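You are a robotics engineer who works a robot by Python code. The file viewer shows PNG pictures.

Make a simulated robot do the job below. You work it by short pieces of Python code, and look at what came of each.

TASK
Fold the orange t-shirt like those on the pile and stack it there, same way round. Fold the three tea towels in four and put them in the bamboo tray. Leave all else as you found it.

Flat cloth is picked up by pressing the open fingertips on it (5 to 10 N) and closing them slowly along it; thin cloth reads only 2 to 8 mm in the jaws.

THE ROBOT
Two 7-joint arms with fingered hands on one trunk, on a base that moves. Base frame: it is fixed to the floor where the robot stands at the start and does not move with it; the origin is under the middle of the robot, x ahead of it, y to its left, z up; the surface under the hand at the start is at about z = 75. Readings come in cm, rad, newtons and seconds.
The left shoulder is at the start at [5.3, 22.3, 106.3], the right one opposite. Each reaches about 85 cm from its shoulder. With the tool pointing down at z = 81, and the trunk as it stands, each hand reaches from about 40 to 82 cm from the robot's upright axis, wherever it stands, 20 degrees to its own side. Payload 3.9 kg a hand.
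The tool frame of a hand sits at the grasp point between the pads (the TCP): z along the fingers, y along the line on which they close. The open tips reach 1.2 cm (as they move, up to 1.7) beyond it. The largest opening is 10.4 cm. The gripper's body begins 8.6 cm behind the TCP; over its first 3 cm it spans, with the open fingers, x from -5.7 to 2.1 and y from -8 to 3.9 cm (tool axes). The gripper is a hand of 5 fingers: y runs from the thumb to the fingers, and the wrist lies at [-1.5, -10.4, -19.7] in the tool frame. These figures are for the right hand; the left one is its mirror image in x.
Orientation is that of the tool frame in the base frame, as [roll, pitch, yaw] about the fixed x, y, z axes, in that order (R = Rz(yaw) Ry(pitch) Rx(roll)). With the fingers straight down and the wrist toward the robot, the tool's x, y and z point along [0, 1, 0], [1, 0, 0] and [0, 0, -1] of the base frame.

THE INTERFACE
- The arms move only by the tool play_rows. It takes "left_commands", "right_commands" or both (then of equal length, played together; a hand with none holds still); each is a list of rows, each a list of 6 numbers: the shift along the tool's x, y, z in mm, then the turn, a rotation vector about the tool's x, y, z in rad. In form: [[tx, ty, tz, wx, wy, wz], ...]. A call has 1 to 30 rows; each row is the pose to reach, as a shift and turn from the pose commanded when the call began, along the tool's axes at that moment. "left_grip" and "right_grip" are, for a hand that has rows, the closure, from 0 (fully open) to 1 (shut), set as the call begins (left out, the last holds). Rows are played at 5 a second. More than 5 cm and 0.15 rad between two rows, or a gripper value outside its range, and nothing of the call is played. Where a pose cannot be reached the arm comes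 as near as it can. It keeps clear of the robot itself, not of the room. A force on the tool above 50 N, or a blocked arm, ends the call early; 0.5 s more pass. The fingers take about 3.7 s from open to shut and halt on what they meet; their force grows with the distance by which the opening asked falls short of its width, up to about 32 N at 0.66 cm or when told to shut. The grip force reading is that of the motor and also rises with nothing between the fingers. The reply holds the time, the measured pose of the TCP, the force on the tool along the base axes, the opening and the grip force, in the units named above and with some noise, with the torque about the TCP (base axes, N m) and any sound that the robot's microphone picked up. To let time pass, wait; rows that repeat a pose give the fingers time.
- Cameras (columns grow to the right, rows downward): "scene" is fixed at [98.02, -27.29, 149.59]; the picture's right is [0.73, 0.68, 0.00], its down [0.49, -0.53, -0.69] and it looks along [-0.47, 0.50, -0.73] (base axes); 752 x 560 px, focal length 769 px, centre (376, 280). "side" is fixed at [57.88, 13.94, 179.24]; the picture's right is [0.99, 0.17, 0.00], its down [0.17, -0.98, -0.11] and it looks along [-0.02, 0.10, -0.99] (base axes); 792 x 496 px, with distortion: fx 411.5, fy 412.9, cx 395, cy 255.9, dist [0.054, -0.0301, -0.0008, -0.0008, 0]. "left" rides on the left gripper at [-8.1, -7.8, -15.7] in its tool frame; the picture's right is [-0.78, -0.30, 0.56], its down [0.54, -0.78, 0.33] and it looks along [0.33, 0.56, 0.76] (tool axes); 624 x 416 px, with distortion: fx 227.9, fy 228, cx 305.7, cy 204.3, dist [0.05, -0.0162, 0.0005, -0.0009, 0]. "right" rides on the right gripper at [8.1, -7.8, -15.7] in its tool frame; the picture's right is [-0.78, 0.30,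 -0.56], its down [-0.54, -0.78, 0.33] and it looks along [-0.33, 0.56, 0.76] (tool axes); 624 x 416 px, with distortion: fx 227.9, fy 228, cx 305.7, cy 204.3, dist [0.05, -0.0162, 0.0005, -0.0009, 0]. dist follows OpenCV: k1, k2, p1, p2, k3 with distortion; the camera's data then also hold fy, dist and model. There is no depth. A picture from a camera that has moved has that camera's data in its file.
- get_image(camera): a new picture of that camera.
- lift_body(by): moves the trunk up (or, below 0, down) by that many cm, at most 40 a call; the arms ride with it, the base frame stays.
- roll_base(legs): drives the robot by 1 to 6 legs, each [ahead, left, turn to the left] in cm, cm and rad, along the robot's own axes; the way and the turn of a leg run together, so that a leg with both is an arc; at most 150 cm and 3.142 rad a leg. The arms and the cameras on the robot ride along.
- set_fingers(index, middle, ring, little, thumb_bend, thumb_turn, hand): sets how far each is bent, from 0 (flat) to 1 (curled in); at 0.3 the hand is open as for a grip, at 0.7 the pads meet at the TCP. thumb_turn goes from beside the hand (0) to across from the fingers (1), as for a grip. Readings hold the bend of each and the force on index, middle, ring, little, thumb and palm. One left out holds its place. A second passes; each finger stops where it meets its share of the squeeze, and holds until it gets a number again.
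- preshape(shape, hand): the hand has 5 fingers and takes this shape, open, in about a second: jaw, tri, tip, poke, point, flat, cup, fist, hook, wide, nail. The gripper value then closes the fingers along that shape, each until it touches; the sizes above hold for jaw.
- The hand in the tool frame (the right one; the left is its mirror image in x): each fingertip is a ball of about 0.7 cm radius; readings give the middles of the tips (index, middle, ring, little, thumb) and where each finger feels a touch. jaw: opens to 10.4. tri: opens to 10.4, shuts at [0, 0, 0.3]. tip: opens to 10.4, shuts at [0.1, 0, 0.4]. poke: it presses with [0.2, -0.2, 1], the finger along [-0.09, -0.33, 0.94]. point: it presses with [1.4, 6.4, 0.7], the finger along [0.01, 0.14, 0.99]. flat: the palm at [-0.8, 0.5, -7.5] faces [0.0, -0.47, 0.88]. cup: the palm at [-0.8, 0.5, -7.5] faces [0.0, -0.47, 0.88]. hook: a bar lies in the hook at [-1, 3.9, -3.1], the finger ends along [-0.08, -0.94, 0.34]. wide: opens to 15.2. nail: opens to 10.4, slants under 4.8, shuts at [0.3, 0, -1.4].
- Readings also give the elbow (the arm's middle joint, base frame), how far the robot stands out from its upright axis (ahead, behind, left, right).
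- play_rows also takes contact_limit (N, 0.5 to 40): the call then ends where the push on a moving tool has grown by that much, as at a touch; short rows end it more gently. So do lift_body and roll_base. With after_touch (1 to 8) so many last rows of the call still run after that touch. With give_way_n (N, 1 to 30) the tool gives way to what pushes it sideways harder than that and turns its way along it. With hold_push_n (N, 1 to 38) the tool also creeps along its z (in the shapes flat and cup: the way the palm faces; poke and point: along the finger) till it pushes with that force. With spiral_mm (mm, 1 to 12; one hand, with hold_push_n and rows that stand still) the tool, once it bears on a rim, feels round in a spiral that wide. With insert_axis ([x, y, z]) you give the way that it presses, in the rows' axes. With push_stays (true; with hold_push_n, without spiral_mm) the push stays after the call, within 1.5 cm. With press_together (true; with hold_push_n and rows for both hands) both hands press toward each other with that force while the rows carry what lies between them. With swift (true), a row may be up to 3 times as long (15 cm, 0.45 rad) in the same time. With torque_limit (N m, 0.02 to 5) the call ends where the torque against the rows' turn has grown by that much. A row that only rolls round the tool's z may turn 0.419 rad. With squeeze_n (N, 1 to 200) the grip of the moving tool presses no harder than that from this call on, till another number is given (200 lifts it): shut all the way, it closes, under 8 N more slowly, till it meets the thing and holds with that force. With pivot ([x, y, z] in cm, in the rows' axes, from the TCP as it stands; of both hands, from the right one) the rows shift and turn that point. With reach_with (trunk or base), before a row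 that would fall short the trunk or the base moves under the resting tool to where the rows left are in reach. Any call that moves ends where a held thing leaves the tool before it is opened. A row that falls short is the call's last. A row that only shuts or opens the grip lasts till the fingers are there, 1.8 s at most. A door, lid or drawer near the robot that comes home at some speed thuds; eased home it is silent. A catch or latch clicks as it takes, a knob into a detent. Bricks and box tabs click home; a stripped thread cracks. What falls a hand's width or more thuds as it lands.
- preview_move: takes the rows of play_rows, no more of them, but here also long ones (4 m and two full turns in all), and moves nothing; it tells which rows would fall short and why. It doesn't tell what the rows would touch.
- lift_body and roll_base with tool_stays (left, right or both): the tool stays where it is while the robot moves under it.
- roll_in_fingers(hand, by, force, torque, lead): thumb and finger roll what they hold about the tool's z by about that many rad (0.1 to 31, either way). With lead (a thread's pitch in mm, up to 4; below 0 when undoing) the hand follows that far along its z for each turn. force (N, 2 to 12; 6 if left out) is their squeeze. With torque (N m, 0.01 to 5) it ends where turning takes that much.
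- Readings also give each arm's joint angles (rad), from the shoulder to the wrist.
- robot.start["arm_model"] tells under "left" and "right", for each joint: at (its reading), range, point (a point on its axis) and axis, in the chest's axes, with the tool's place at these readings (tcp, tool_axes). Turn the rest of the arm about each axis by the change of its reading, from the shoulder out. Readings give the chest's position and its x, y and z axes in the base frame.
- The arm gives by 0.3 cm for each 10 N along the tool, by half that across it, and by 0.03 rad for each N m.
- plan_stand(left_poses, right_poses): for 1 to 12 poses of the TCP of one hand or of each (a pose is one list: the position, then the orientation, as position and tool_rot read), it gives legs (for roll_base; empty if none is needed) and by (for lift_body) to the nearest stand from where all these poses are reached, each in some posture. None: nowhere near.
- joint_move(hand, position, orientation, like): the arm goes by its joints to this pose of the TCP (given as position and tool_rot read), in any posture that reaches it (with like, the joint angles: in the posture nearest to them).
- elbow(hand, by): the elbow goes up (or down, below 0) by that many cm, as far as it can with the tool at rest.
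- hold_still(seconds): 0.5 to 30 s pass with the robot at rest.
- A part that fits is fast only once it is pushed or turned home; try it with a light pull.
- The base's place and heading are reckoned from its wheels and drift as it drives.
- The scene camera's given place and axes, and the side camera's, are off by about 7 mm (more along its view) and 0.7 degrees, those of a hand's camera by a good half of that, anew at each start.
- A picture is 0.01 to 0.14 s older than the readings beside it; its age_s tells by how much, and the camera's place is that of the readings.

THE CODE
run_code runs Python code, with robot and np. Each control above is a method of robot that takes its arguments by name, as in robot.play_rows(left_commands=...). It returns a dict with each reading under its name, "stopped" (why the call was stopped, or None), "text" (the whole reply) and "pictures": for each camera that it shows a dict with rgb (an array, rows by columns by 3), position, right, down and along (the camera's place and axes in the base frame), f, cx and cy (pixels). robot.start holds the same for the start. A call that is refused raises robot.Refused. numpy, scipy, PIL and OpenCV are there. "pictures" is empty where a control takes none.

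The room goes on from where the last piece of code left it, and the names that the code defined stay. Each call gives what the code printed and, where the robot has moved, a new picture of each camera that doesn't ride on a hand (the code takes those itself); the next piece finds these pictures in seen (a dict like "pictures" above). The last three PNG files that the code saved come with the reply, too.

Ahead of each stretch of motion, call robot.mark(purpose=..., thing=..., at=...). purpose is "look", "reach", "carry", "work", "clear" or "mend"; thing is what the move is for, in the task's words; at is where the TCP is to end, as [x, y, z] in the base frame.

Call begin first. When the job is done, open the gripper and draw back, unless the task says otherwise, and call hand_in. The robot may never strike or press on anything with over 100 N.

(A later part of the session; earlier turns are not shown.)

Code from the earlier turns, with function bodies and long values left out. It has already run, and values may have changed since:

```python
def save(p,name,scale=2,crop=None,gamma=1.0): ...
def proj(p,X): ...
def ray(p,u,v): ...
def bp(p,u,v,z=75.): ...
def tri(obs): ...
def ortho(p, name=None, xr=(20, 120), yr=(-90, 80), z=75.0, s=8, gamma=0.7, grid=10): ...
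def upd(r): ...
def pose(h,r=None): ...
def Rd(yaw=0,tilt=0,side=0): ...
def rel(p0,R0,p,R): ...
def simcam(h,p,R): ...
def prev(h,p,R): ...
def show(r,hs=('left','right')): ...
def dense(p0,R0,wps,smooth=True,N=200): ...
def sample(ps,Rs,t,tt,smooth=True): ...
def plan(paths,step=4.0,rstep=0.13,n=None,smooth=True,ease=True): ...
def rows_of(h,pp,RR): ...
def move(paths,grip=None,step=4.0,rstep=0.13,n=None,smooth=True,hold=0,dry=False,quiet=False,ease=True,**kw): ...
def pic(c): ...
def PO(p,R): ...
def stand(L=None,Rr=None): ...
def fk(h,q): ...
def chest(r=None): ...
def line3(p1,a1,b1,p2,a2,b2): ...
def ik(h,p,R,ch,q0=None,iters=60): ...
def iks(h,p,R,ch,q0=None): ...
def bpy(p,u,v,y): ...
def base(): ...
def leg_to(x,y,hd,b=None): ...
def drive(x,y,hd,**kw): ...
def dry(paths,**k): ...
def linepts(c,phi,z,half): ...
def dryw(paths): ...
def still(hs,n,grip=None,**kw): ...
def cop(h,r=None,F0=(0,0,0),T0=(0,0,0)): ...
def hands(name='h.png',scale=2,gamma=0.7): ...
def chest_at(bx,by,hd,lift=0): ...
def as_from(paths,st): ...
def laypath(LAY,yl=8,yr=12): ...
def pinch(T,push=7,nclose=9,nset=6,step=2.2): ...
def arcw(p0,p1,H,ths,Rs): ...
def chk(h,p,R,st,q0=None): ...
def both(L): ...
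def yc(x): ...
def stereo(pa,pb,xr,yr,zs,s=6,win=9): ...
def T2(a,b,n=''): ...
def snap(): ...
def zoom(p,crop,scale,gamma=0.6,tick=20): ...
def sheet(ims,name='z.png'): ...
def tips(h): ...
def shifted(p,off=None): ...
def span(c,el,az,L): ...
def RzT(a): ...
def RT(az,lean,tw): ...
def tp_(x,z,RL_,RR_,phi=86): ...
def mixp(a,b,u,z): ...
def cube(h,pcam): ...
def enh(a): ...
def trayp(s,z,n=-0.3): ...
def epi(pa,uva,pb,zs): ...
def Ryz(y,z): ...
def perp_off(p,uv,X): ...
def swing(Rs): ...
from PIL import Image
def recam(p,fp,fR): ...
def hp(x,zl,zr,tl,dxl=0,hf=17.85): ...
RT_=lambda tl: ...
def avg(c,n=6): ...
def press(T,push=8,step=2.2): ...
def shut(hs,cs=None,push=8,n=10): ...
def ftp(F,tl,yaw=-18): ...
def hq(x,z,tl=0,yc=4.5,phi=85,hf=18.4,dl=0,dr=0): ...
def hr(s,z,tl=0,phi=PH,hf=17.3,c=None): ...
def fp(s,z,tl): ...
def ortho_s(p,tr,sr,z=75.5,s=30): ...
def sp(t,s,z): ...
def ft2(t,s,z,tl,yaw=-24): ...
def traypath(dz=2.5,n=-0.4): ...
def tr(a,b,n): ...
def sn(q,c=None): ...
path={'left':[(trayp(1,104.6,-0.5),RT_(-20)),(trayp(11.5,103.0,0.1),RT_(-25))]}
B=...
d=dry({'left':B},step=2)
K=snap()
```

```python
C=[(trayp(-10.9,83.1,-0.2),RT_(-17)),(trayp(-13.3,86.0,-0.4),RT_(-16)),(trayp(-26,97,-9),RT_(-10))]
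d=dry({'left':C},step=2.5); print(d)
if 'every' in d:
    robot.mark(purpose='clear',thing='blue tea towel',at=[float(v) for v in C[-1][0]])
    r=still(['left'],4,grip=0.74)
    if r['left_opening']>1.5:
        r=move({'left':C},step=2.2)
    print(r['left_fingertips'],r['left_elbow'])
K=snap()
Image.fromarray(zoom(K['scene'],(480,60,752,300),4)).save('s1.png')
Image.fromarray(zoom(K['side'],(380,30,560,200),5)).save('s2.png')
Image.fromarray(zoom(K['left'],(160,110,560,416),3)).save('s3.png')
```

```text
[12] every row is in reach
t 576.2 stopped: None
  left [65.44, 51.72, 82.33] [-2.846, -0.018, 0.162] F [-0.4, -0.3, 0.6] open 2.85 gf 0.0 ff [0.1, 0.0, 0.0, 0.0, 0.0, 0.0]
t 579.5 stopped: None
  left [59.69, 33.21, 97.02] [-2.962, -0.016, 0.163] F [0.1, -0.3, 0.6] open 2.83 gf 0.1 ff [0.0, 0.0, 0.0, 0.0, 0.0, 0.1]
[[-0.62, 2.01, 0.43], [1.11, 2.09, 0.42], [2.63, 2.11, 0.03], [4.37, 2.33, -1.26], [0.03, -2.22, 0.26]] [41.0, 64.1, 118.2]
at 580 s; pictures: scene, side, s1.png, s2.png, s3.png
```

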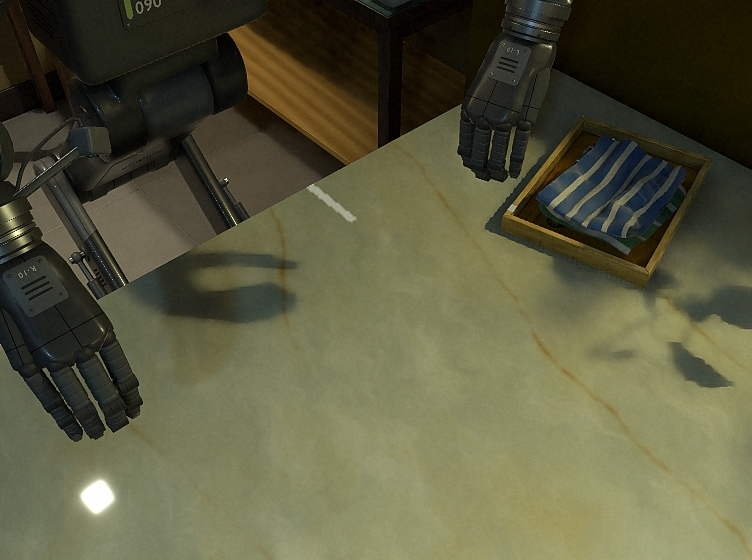

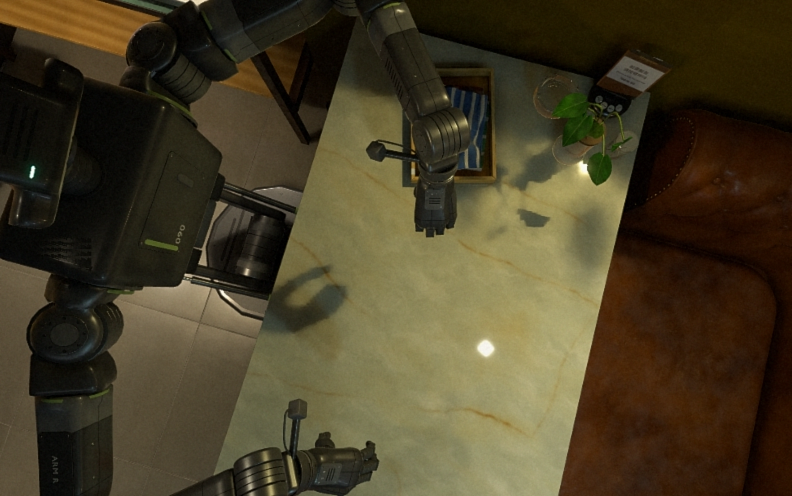

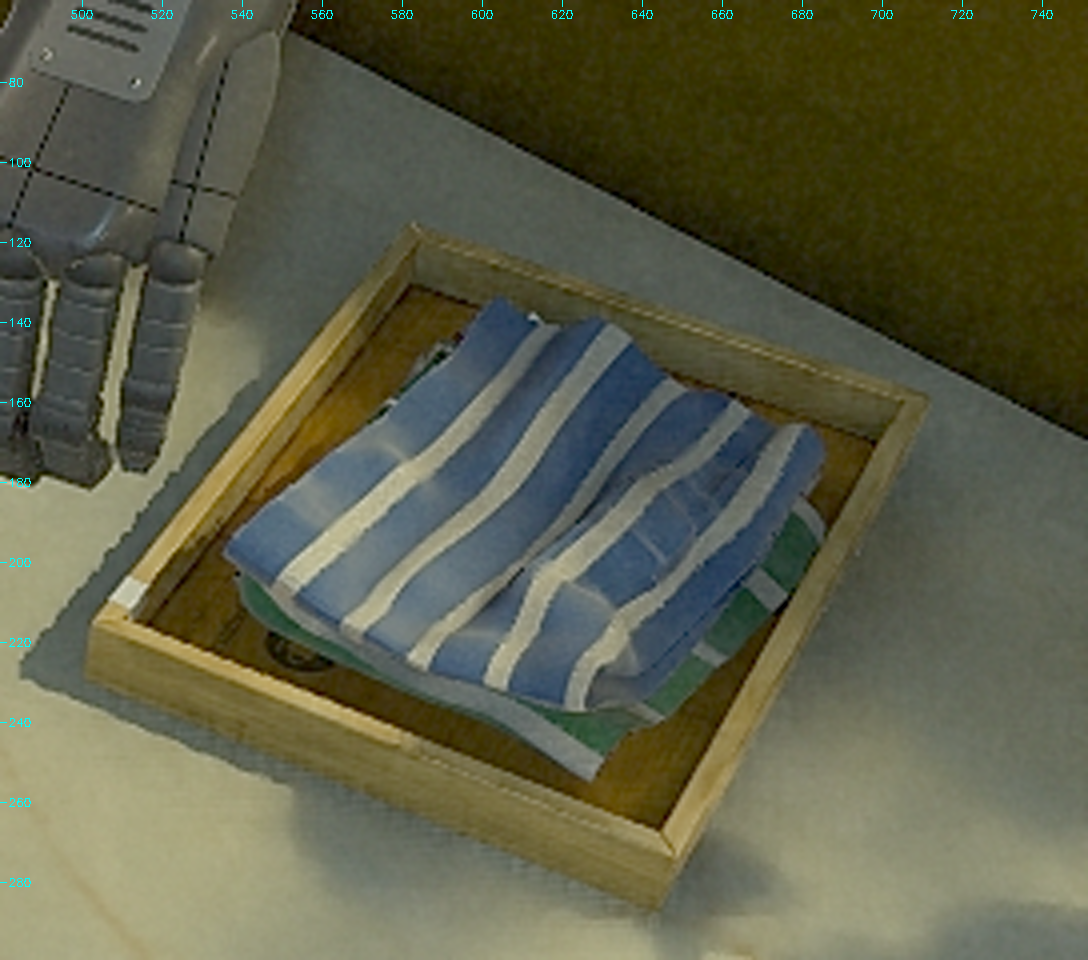

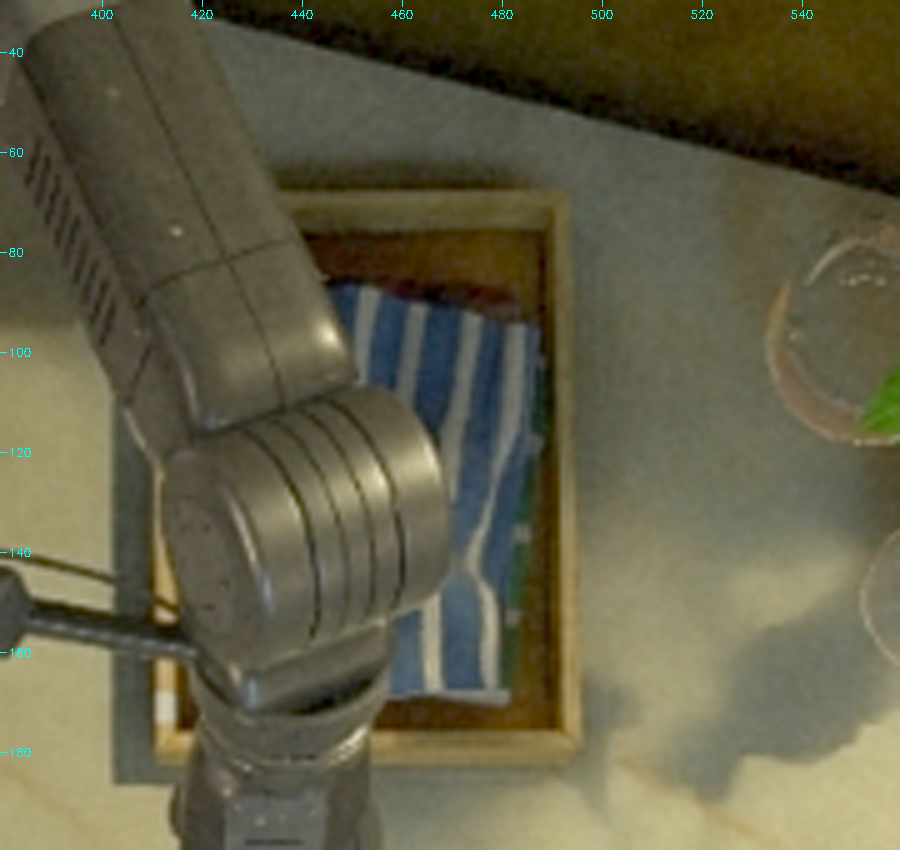

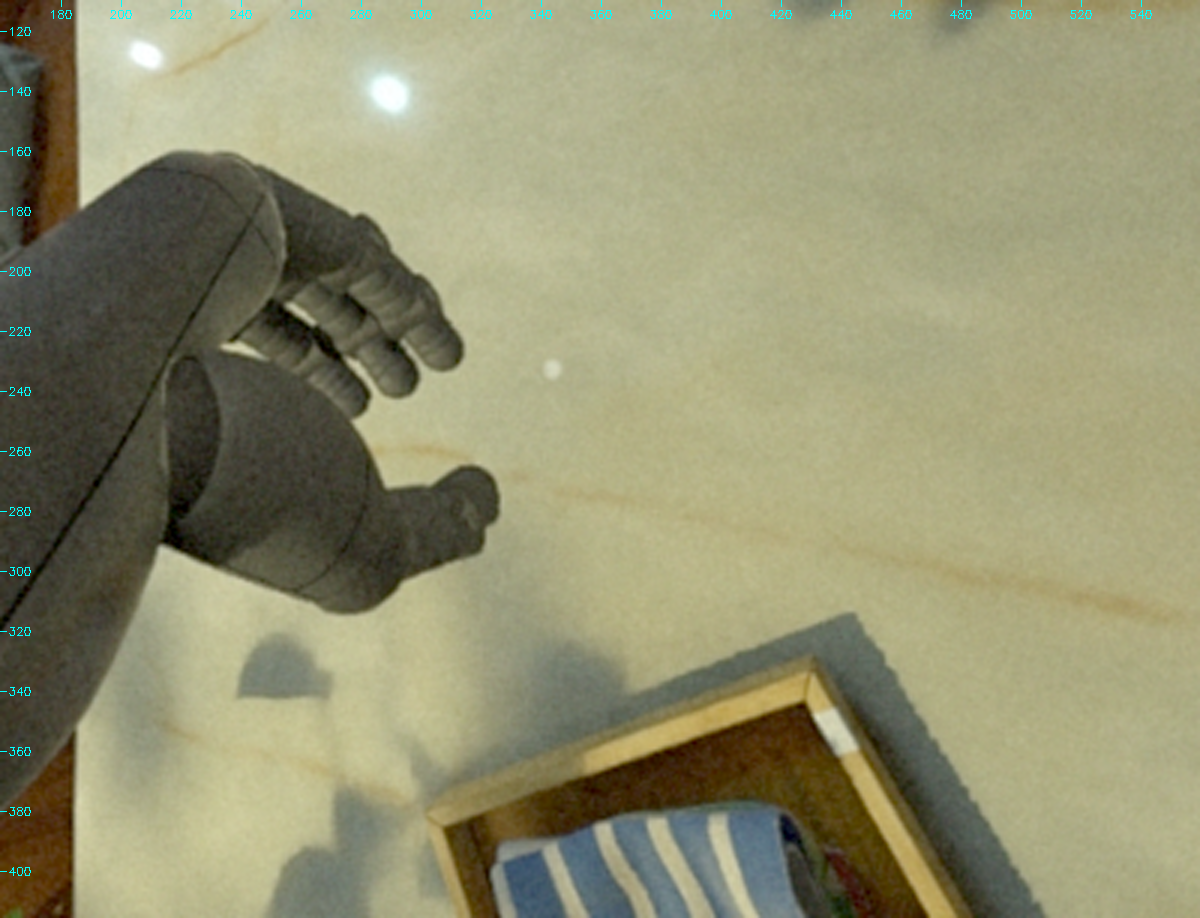

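```python
save(K['right'],'r.png',gamma=0.7)
pr,Rr=pose('right'); print(pr)
for q in [(47,-44,79),(80,-44,79),(80,-72,79),(47,-72,79)]:
    print(q,proj(K['right'],np.array(q,float)).round())
```

```text
[ 52.79 -14.38  94.97]
(47, -44, 79) [385. 365.]
(80, -44, 79) [390. 204.]
(80, -72, 79) [454. 249.]
(47, -72, 79) [473. 392.]
at 580 s; pictures: r.png
```

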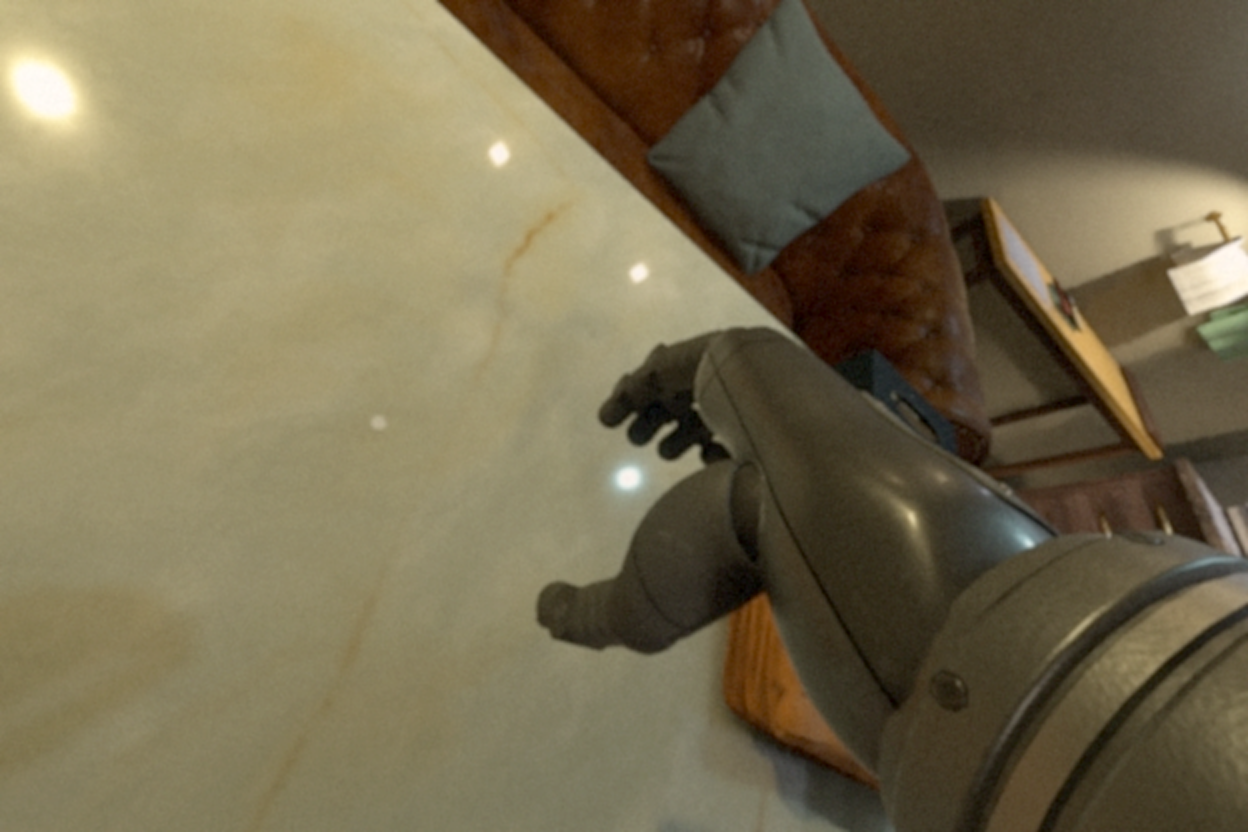

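```python
P={'left':[(np.array([47,27,100.]),Rd(-40,0,0))],'right':[(np.array([45,-22,101.]),Rd(-55,0,0))]}
d=dry(P,step=3); print(d)
if 'every' in d:
    robot.mark(purpose='clear',thing='both hands, away from the towels and the shirt pile',at=[47,27,100])
    r=move(P,grip={'left':0,'right':0},step=2.0,rstep=0.09)
    print(r['left_elbow'],r['right_elbow'])
K=snap()
Image.fromarray(zoom(K['scene'],(480,60,752,300),4)).save('s1.png')
Image.fromarray(zoom(K['side'],(380,30,560,200),5)).save('s2.png')
save(K['right'],'r.png',gamma=0.7)
```

```text
[8] every row is in reach
t 583.0 stopped: None
  left [46.99, 26.97, 100.03] [3.136, 0.007, 0.871] F [0.4, -0.1, 0.3] open 9.79 gf 0.0 ff [0.0, 0.0, 0.1, 0.0, 0.1, 0.1]
  right [45.01, -21.93, 100.99] [3.142, 0.002, 0.609] F [0.0, -0.1, -0.6] open 9.92 gf 0.0 ff [0.0, 0.0, 0.0, 0.0, 0.0, 0.0]
[39.0, 65.2, 123.0] [13.8, -30.9, 113.0]
at 584 s; pictures: scene, side, s1.png, s2.png, r.png
```

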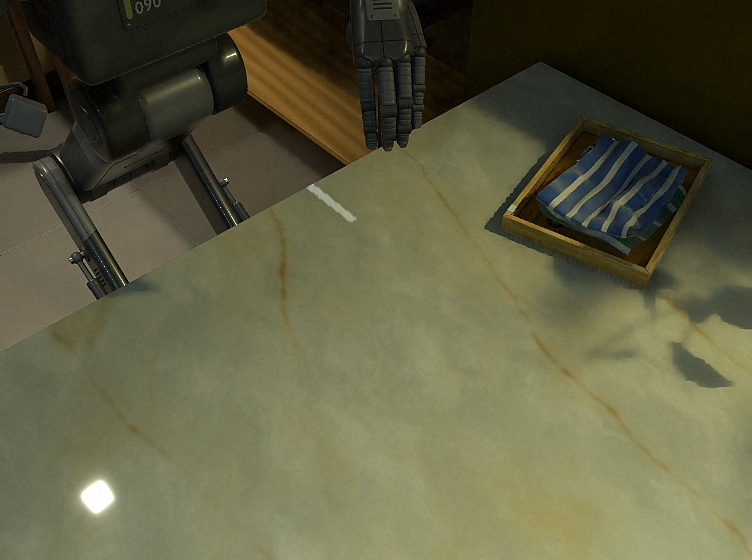

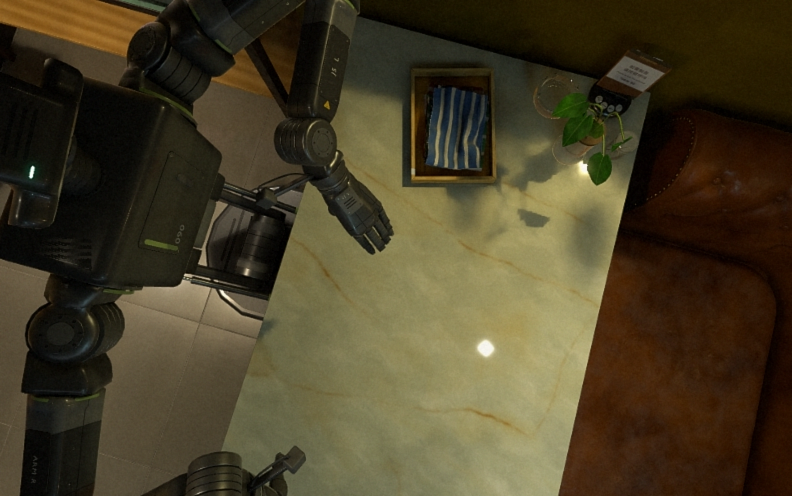

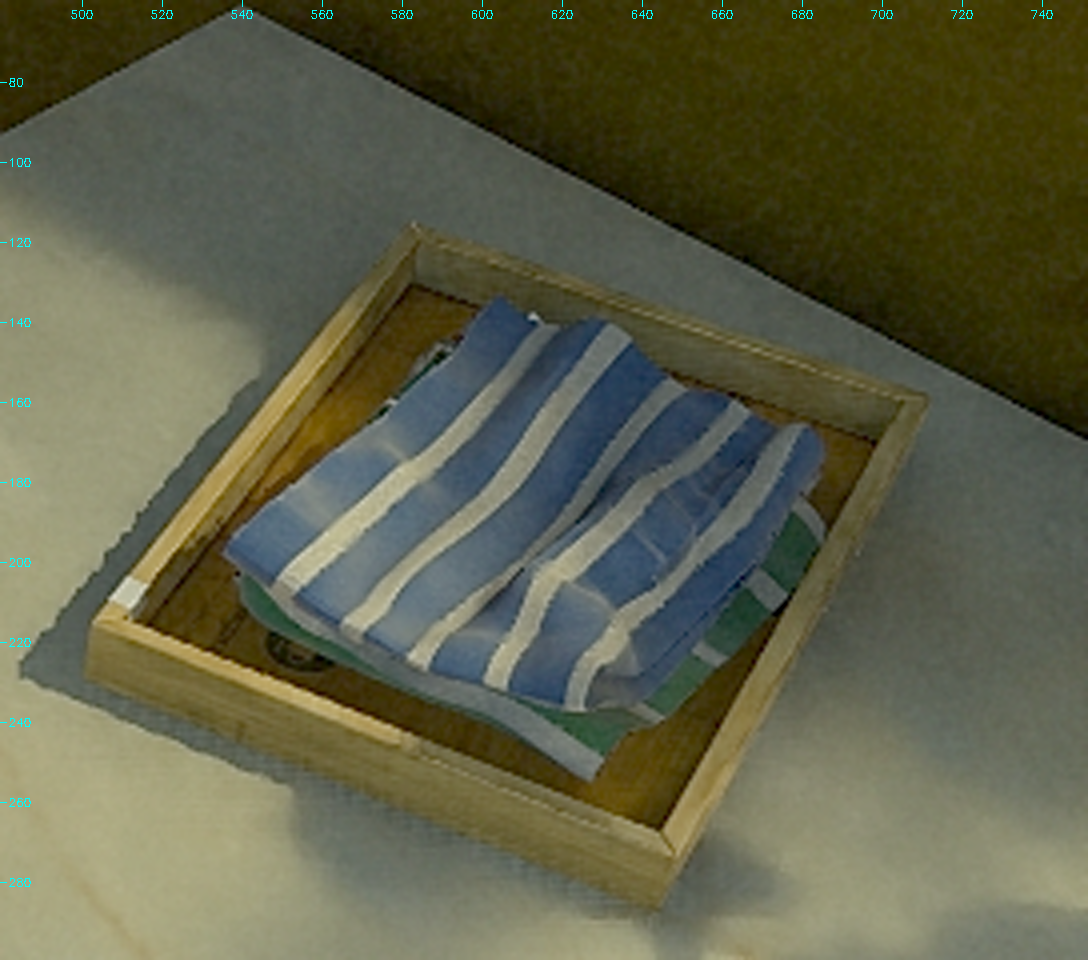

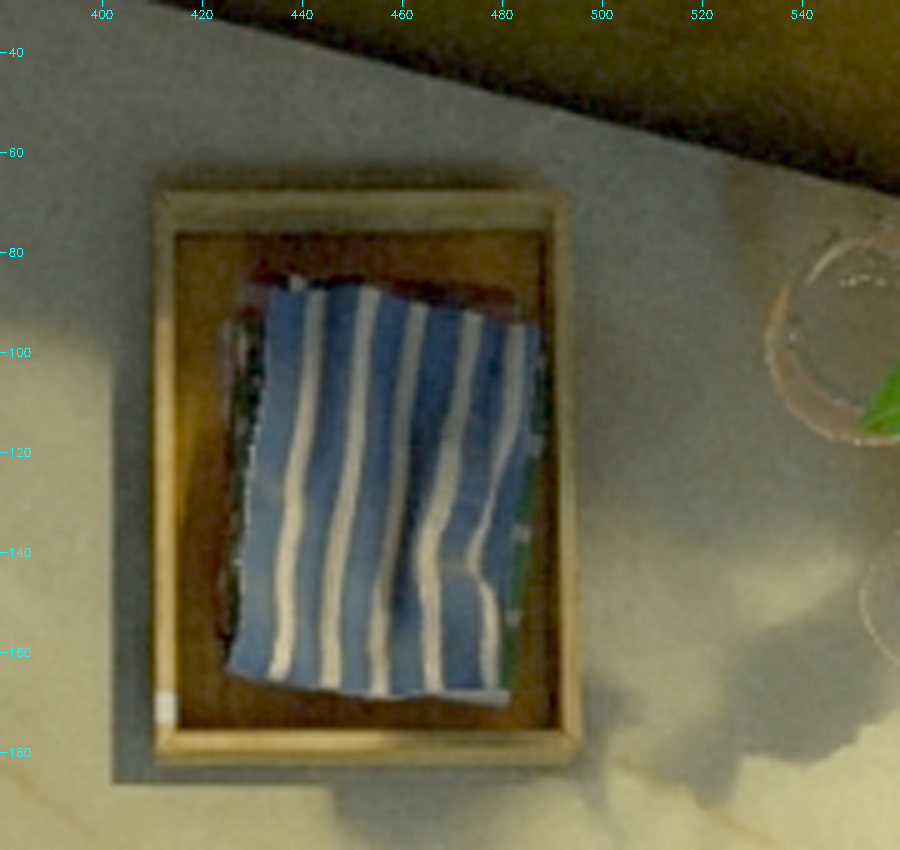

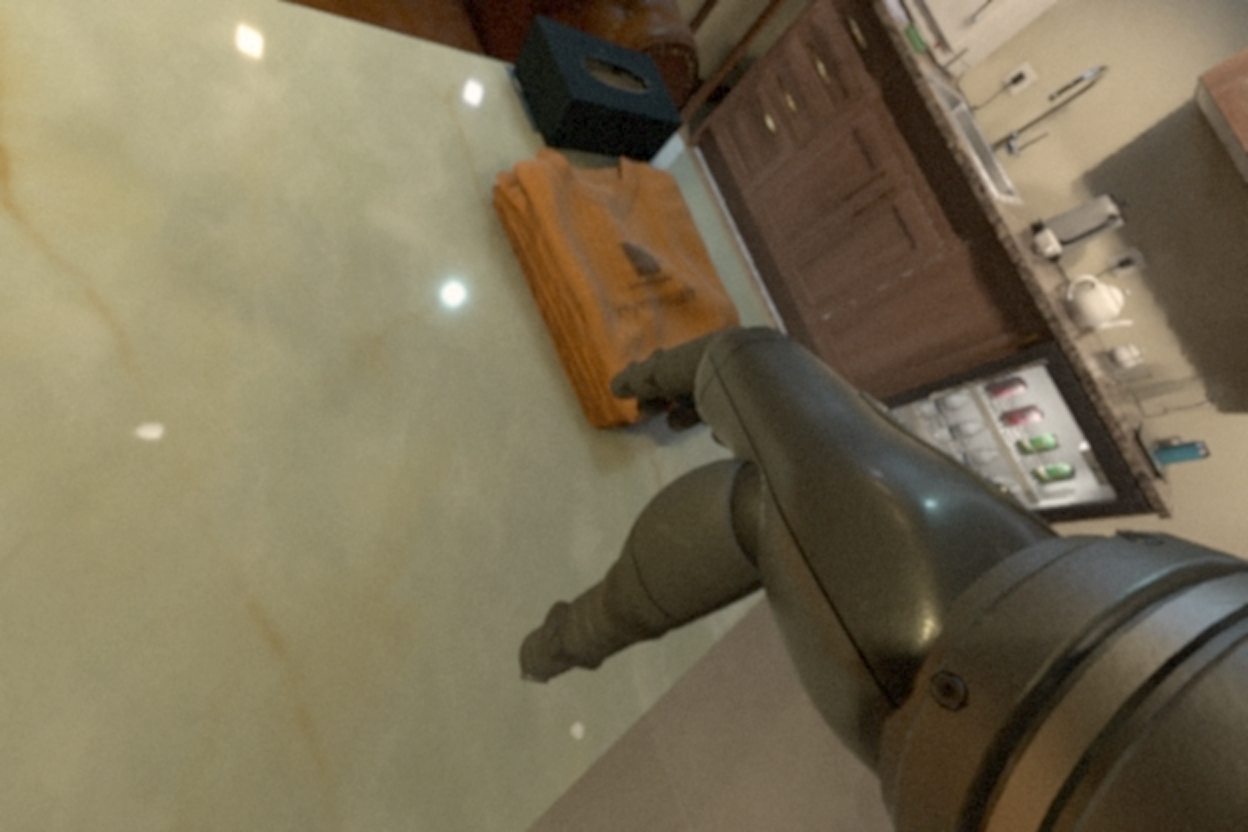

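```python
P0=robot.start['pictures']
print(P0.keys())
a=zoom(P0['side'],(340,0,700,250),2,gamma=0.6); b=zoom(K['side'],(340,0,700,250),2,gamma=0.6)
Image.fromarray(np.vstack([a,b])).save('s1.png')
Image.fromarray(zoom(avg('right',4) if isinstance(avg('right',1),dict) else K['right'],(220,0,420,240),4,gamma=0.75)).save('s2.png')
tr((536,197),(425,164),'blue near left')
tr((604,134),(434,87),'blue far left')
tr((684,168),(487,95),'blue far right')
tr((626,237),(479,167),'blue near right')
```

```text
dict_keys(['scene', 'right', 'left', 'side'])
blue near left [59.3 47.7 80.3] [array([ 2.3, -0.2]), array([-1.1,  0.7])] s -10.9 n -7.4
blue far left [58.3 67.6 79.8] [array([ 2.8, -0.5]), array([-1.5,  1. ])] s 9.0 n -5.0
blue far right [71.5 67.3 80.6] [array([ 3.6, -0.7]), array([-1.8,  1.1])] s 6.4 n 8.0
blue near right [72.5 49.2 80.2] [array([ 2.6, -0.3]), array([-1.2,  0.7])] s -11.6 n 5.9
at 586 s; pictures: s1.png, s2.png
```

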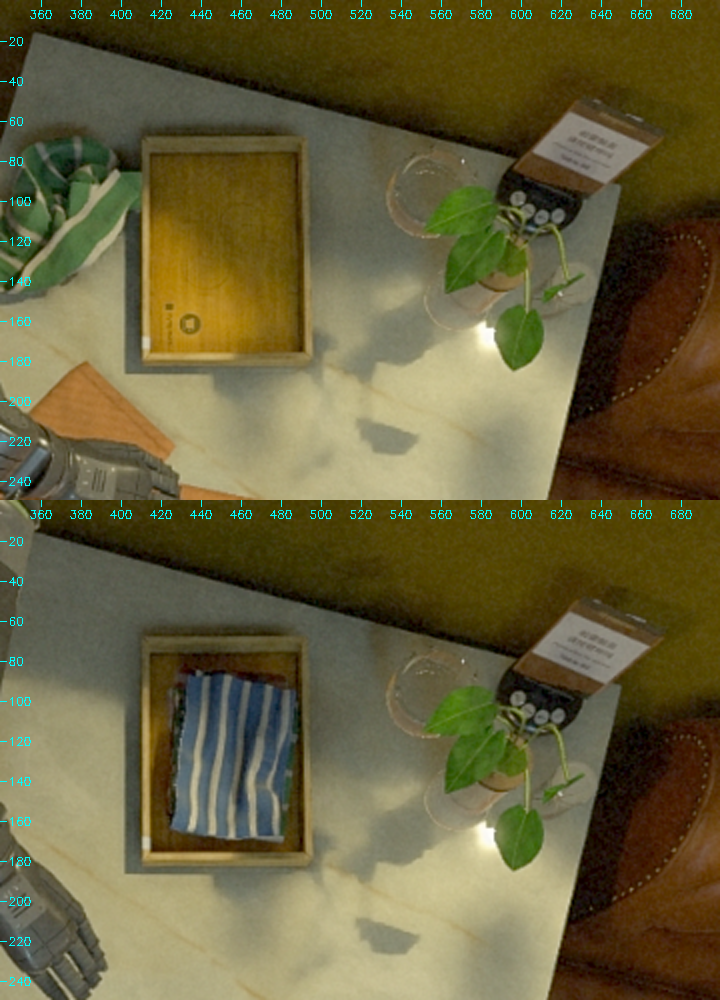

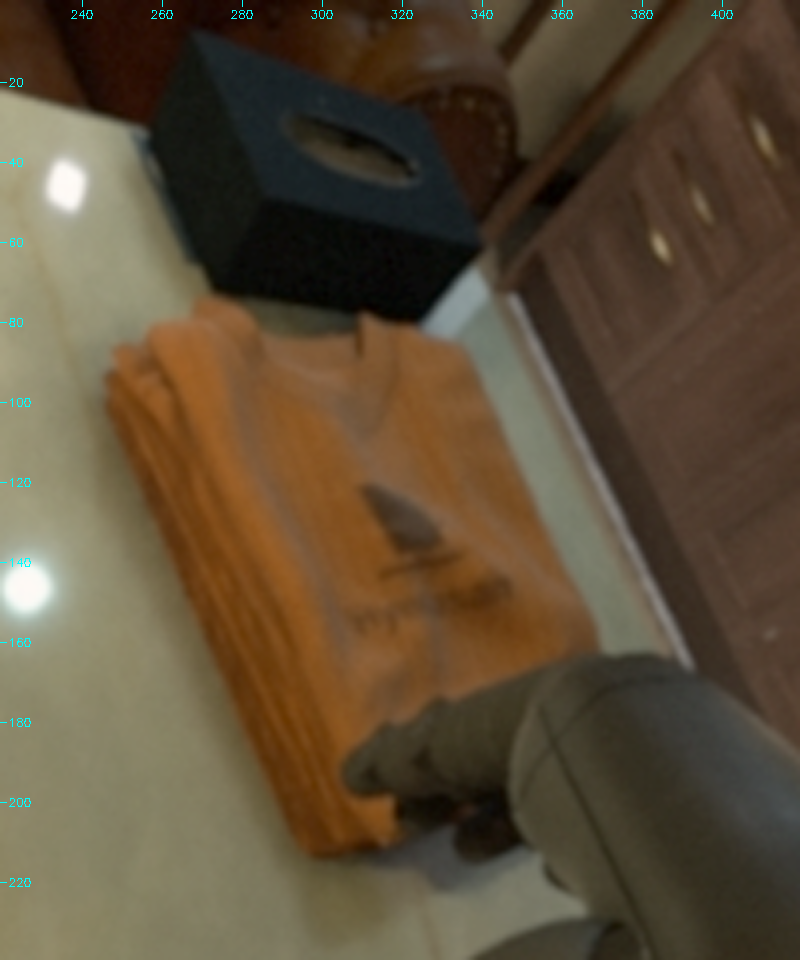

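Request:
hand_in()

```text
Handed in.
```

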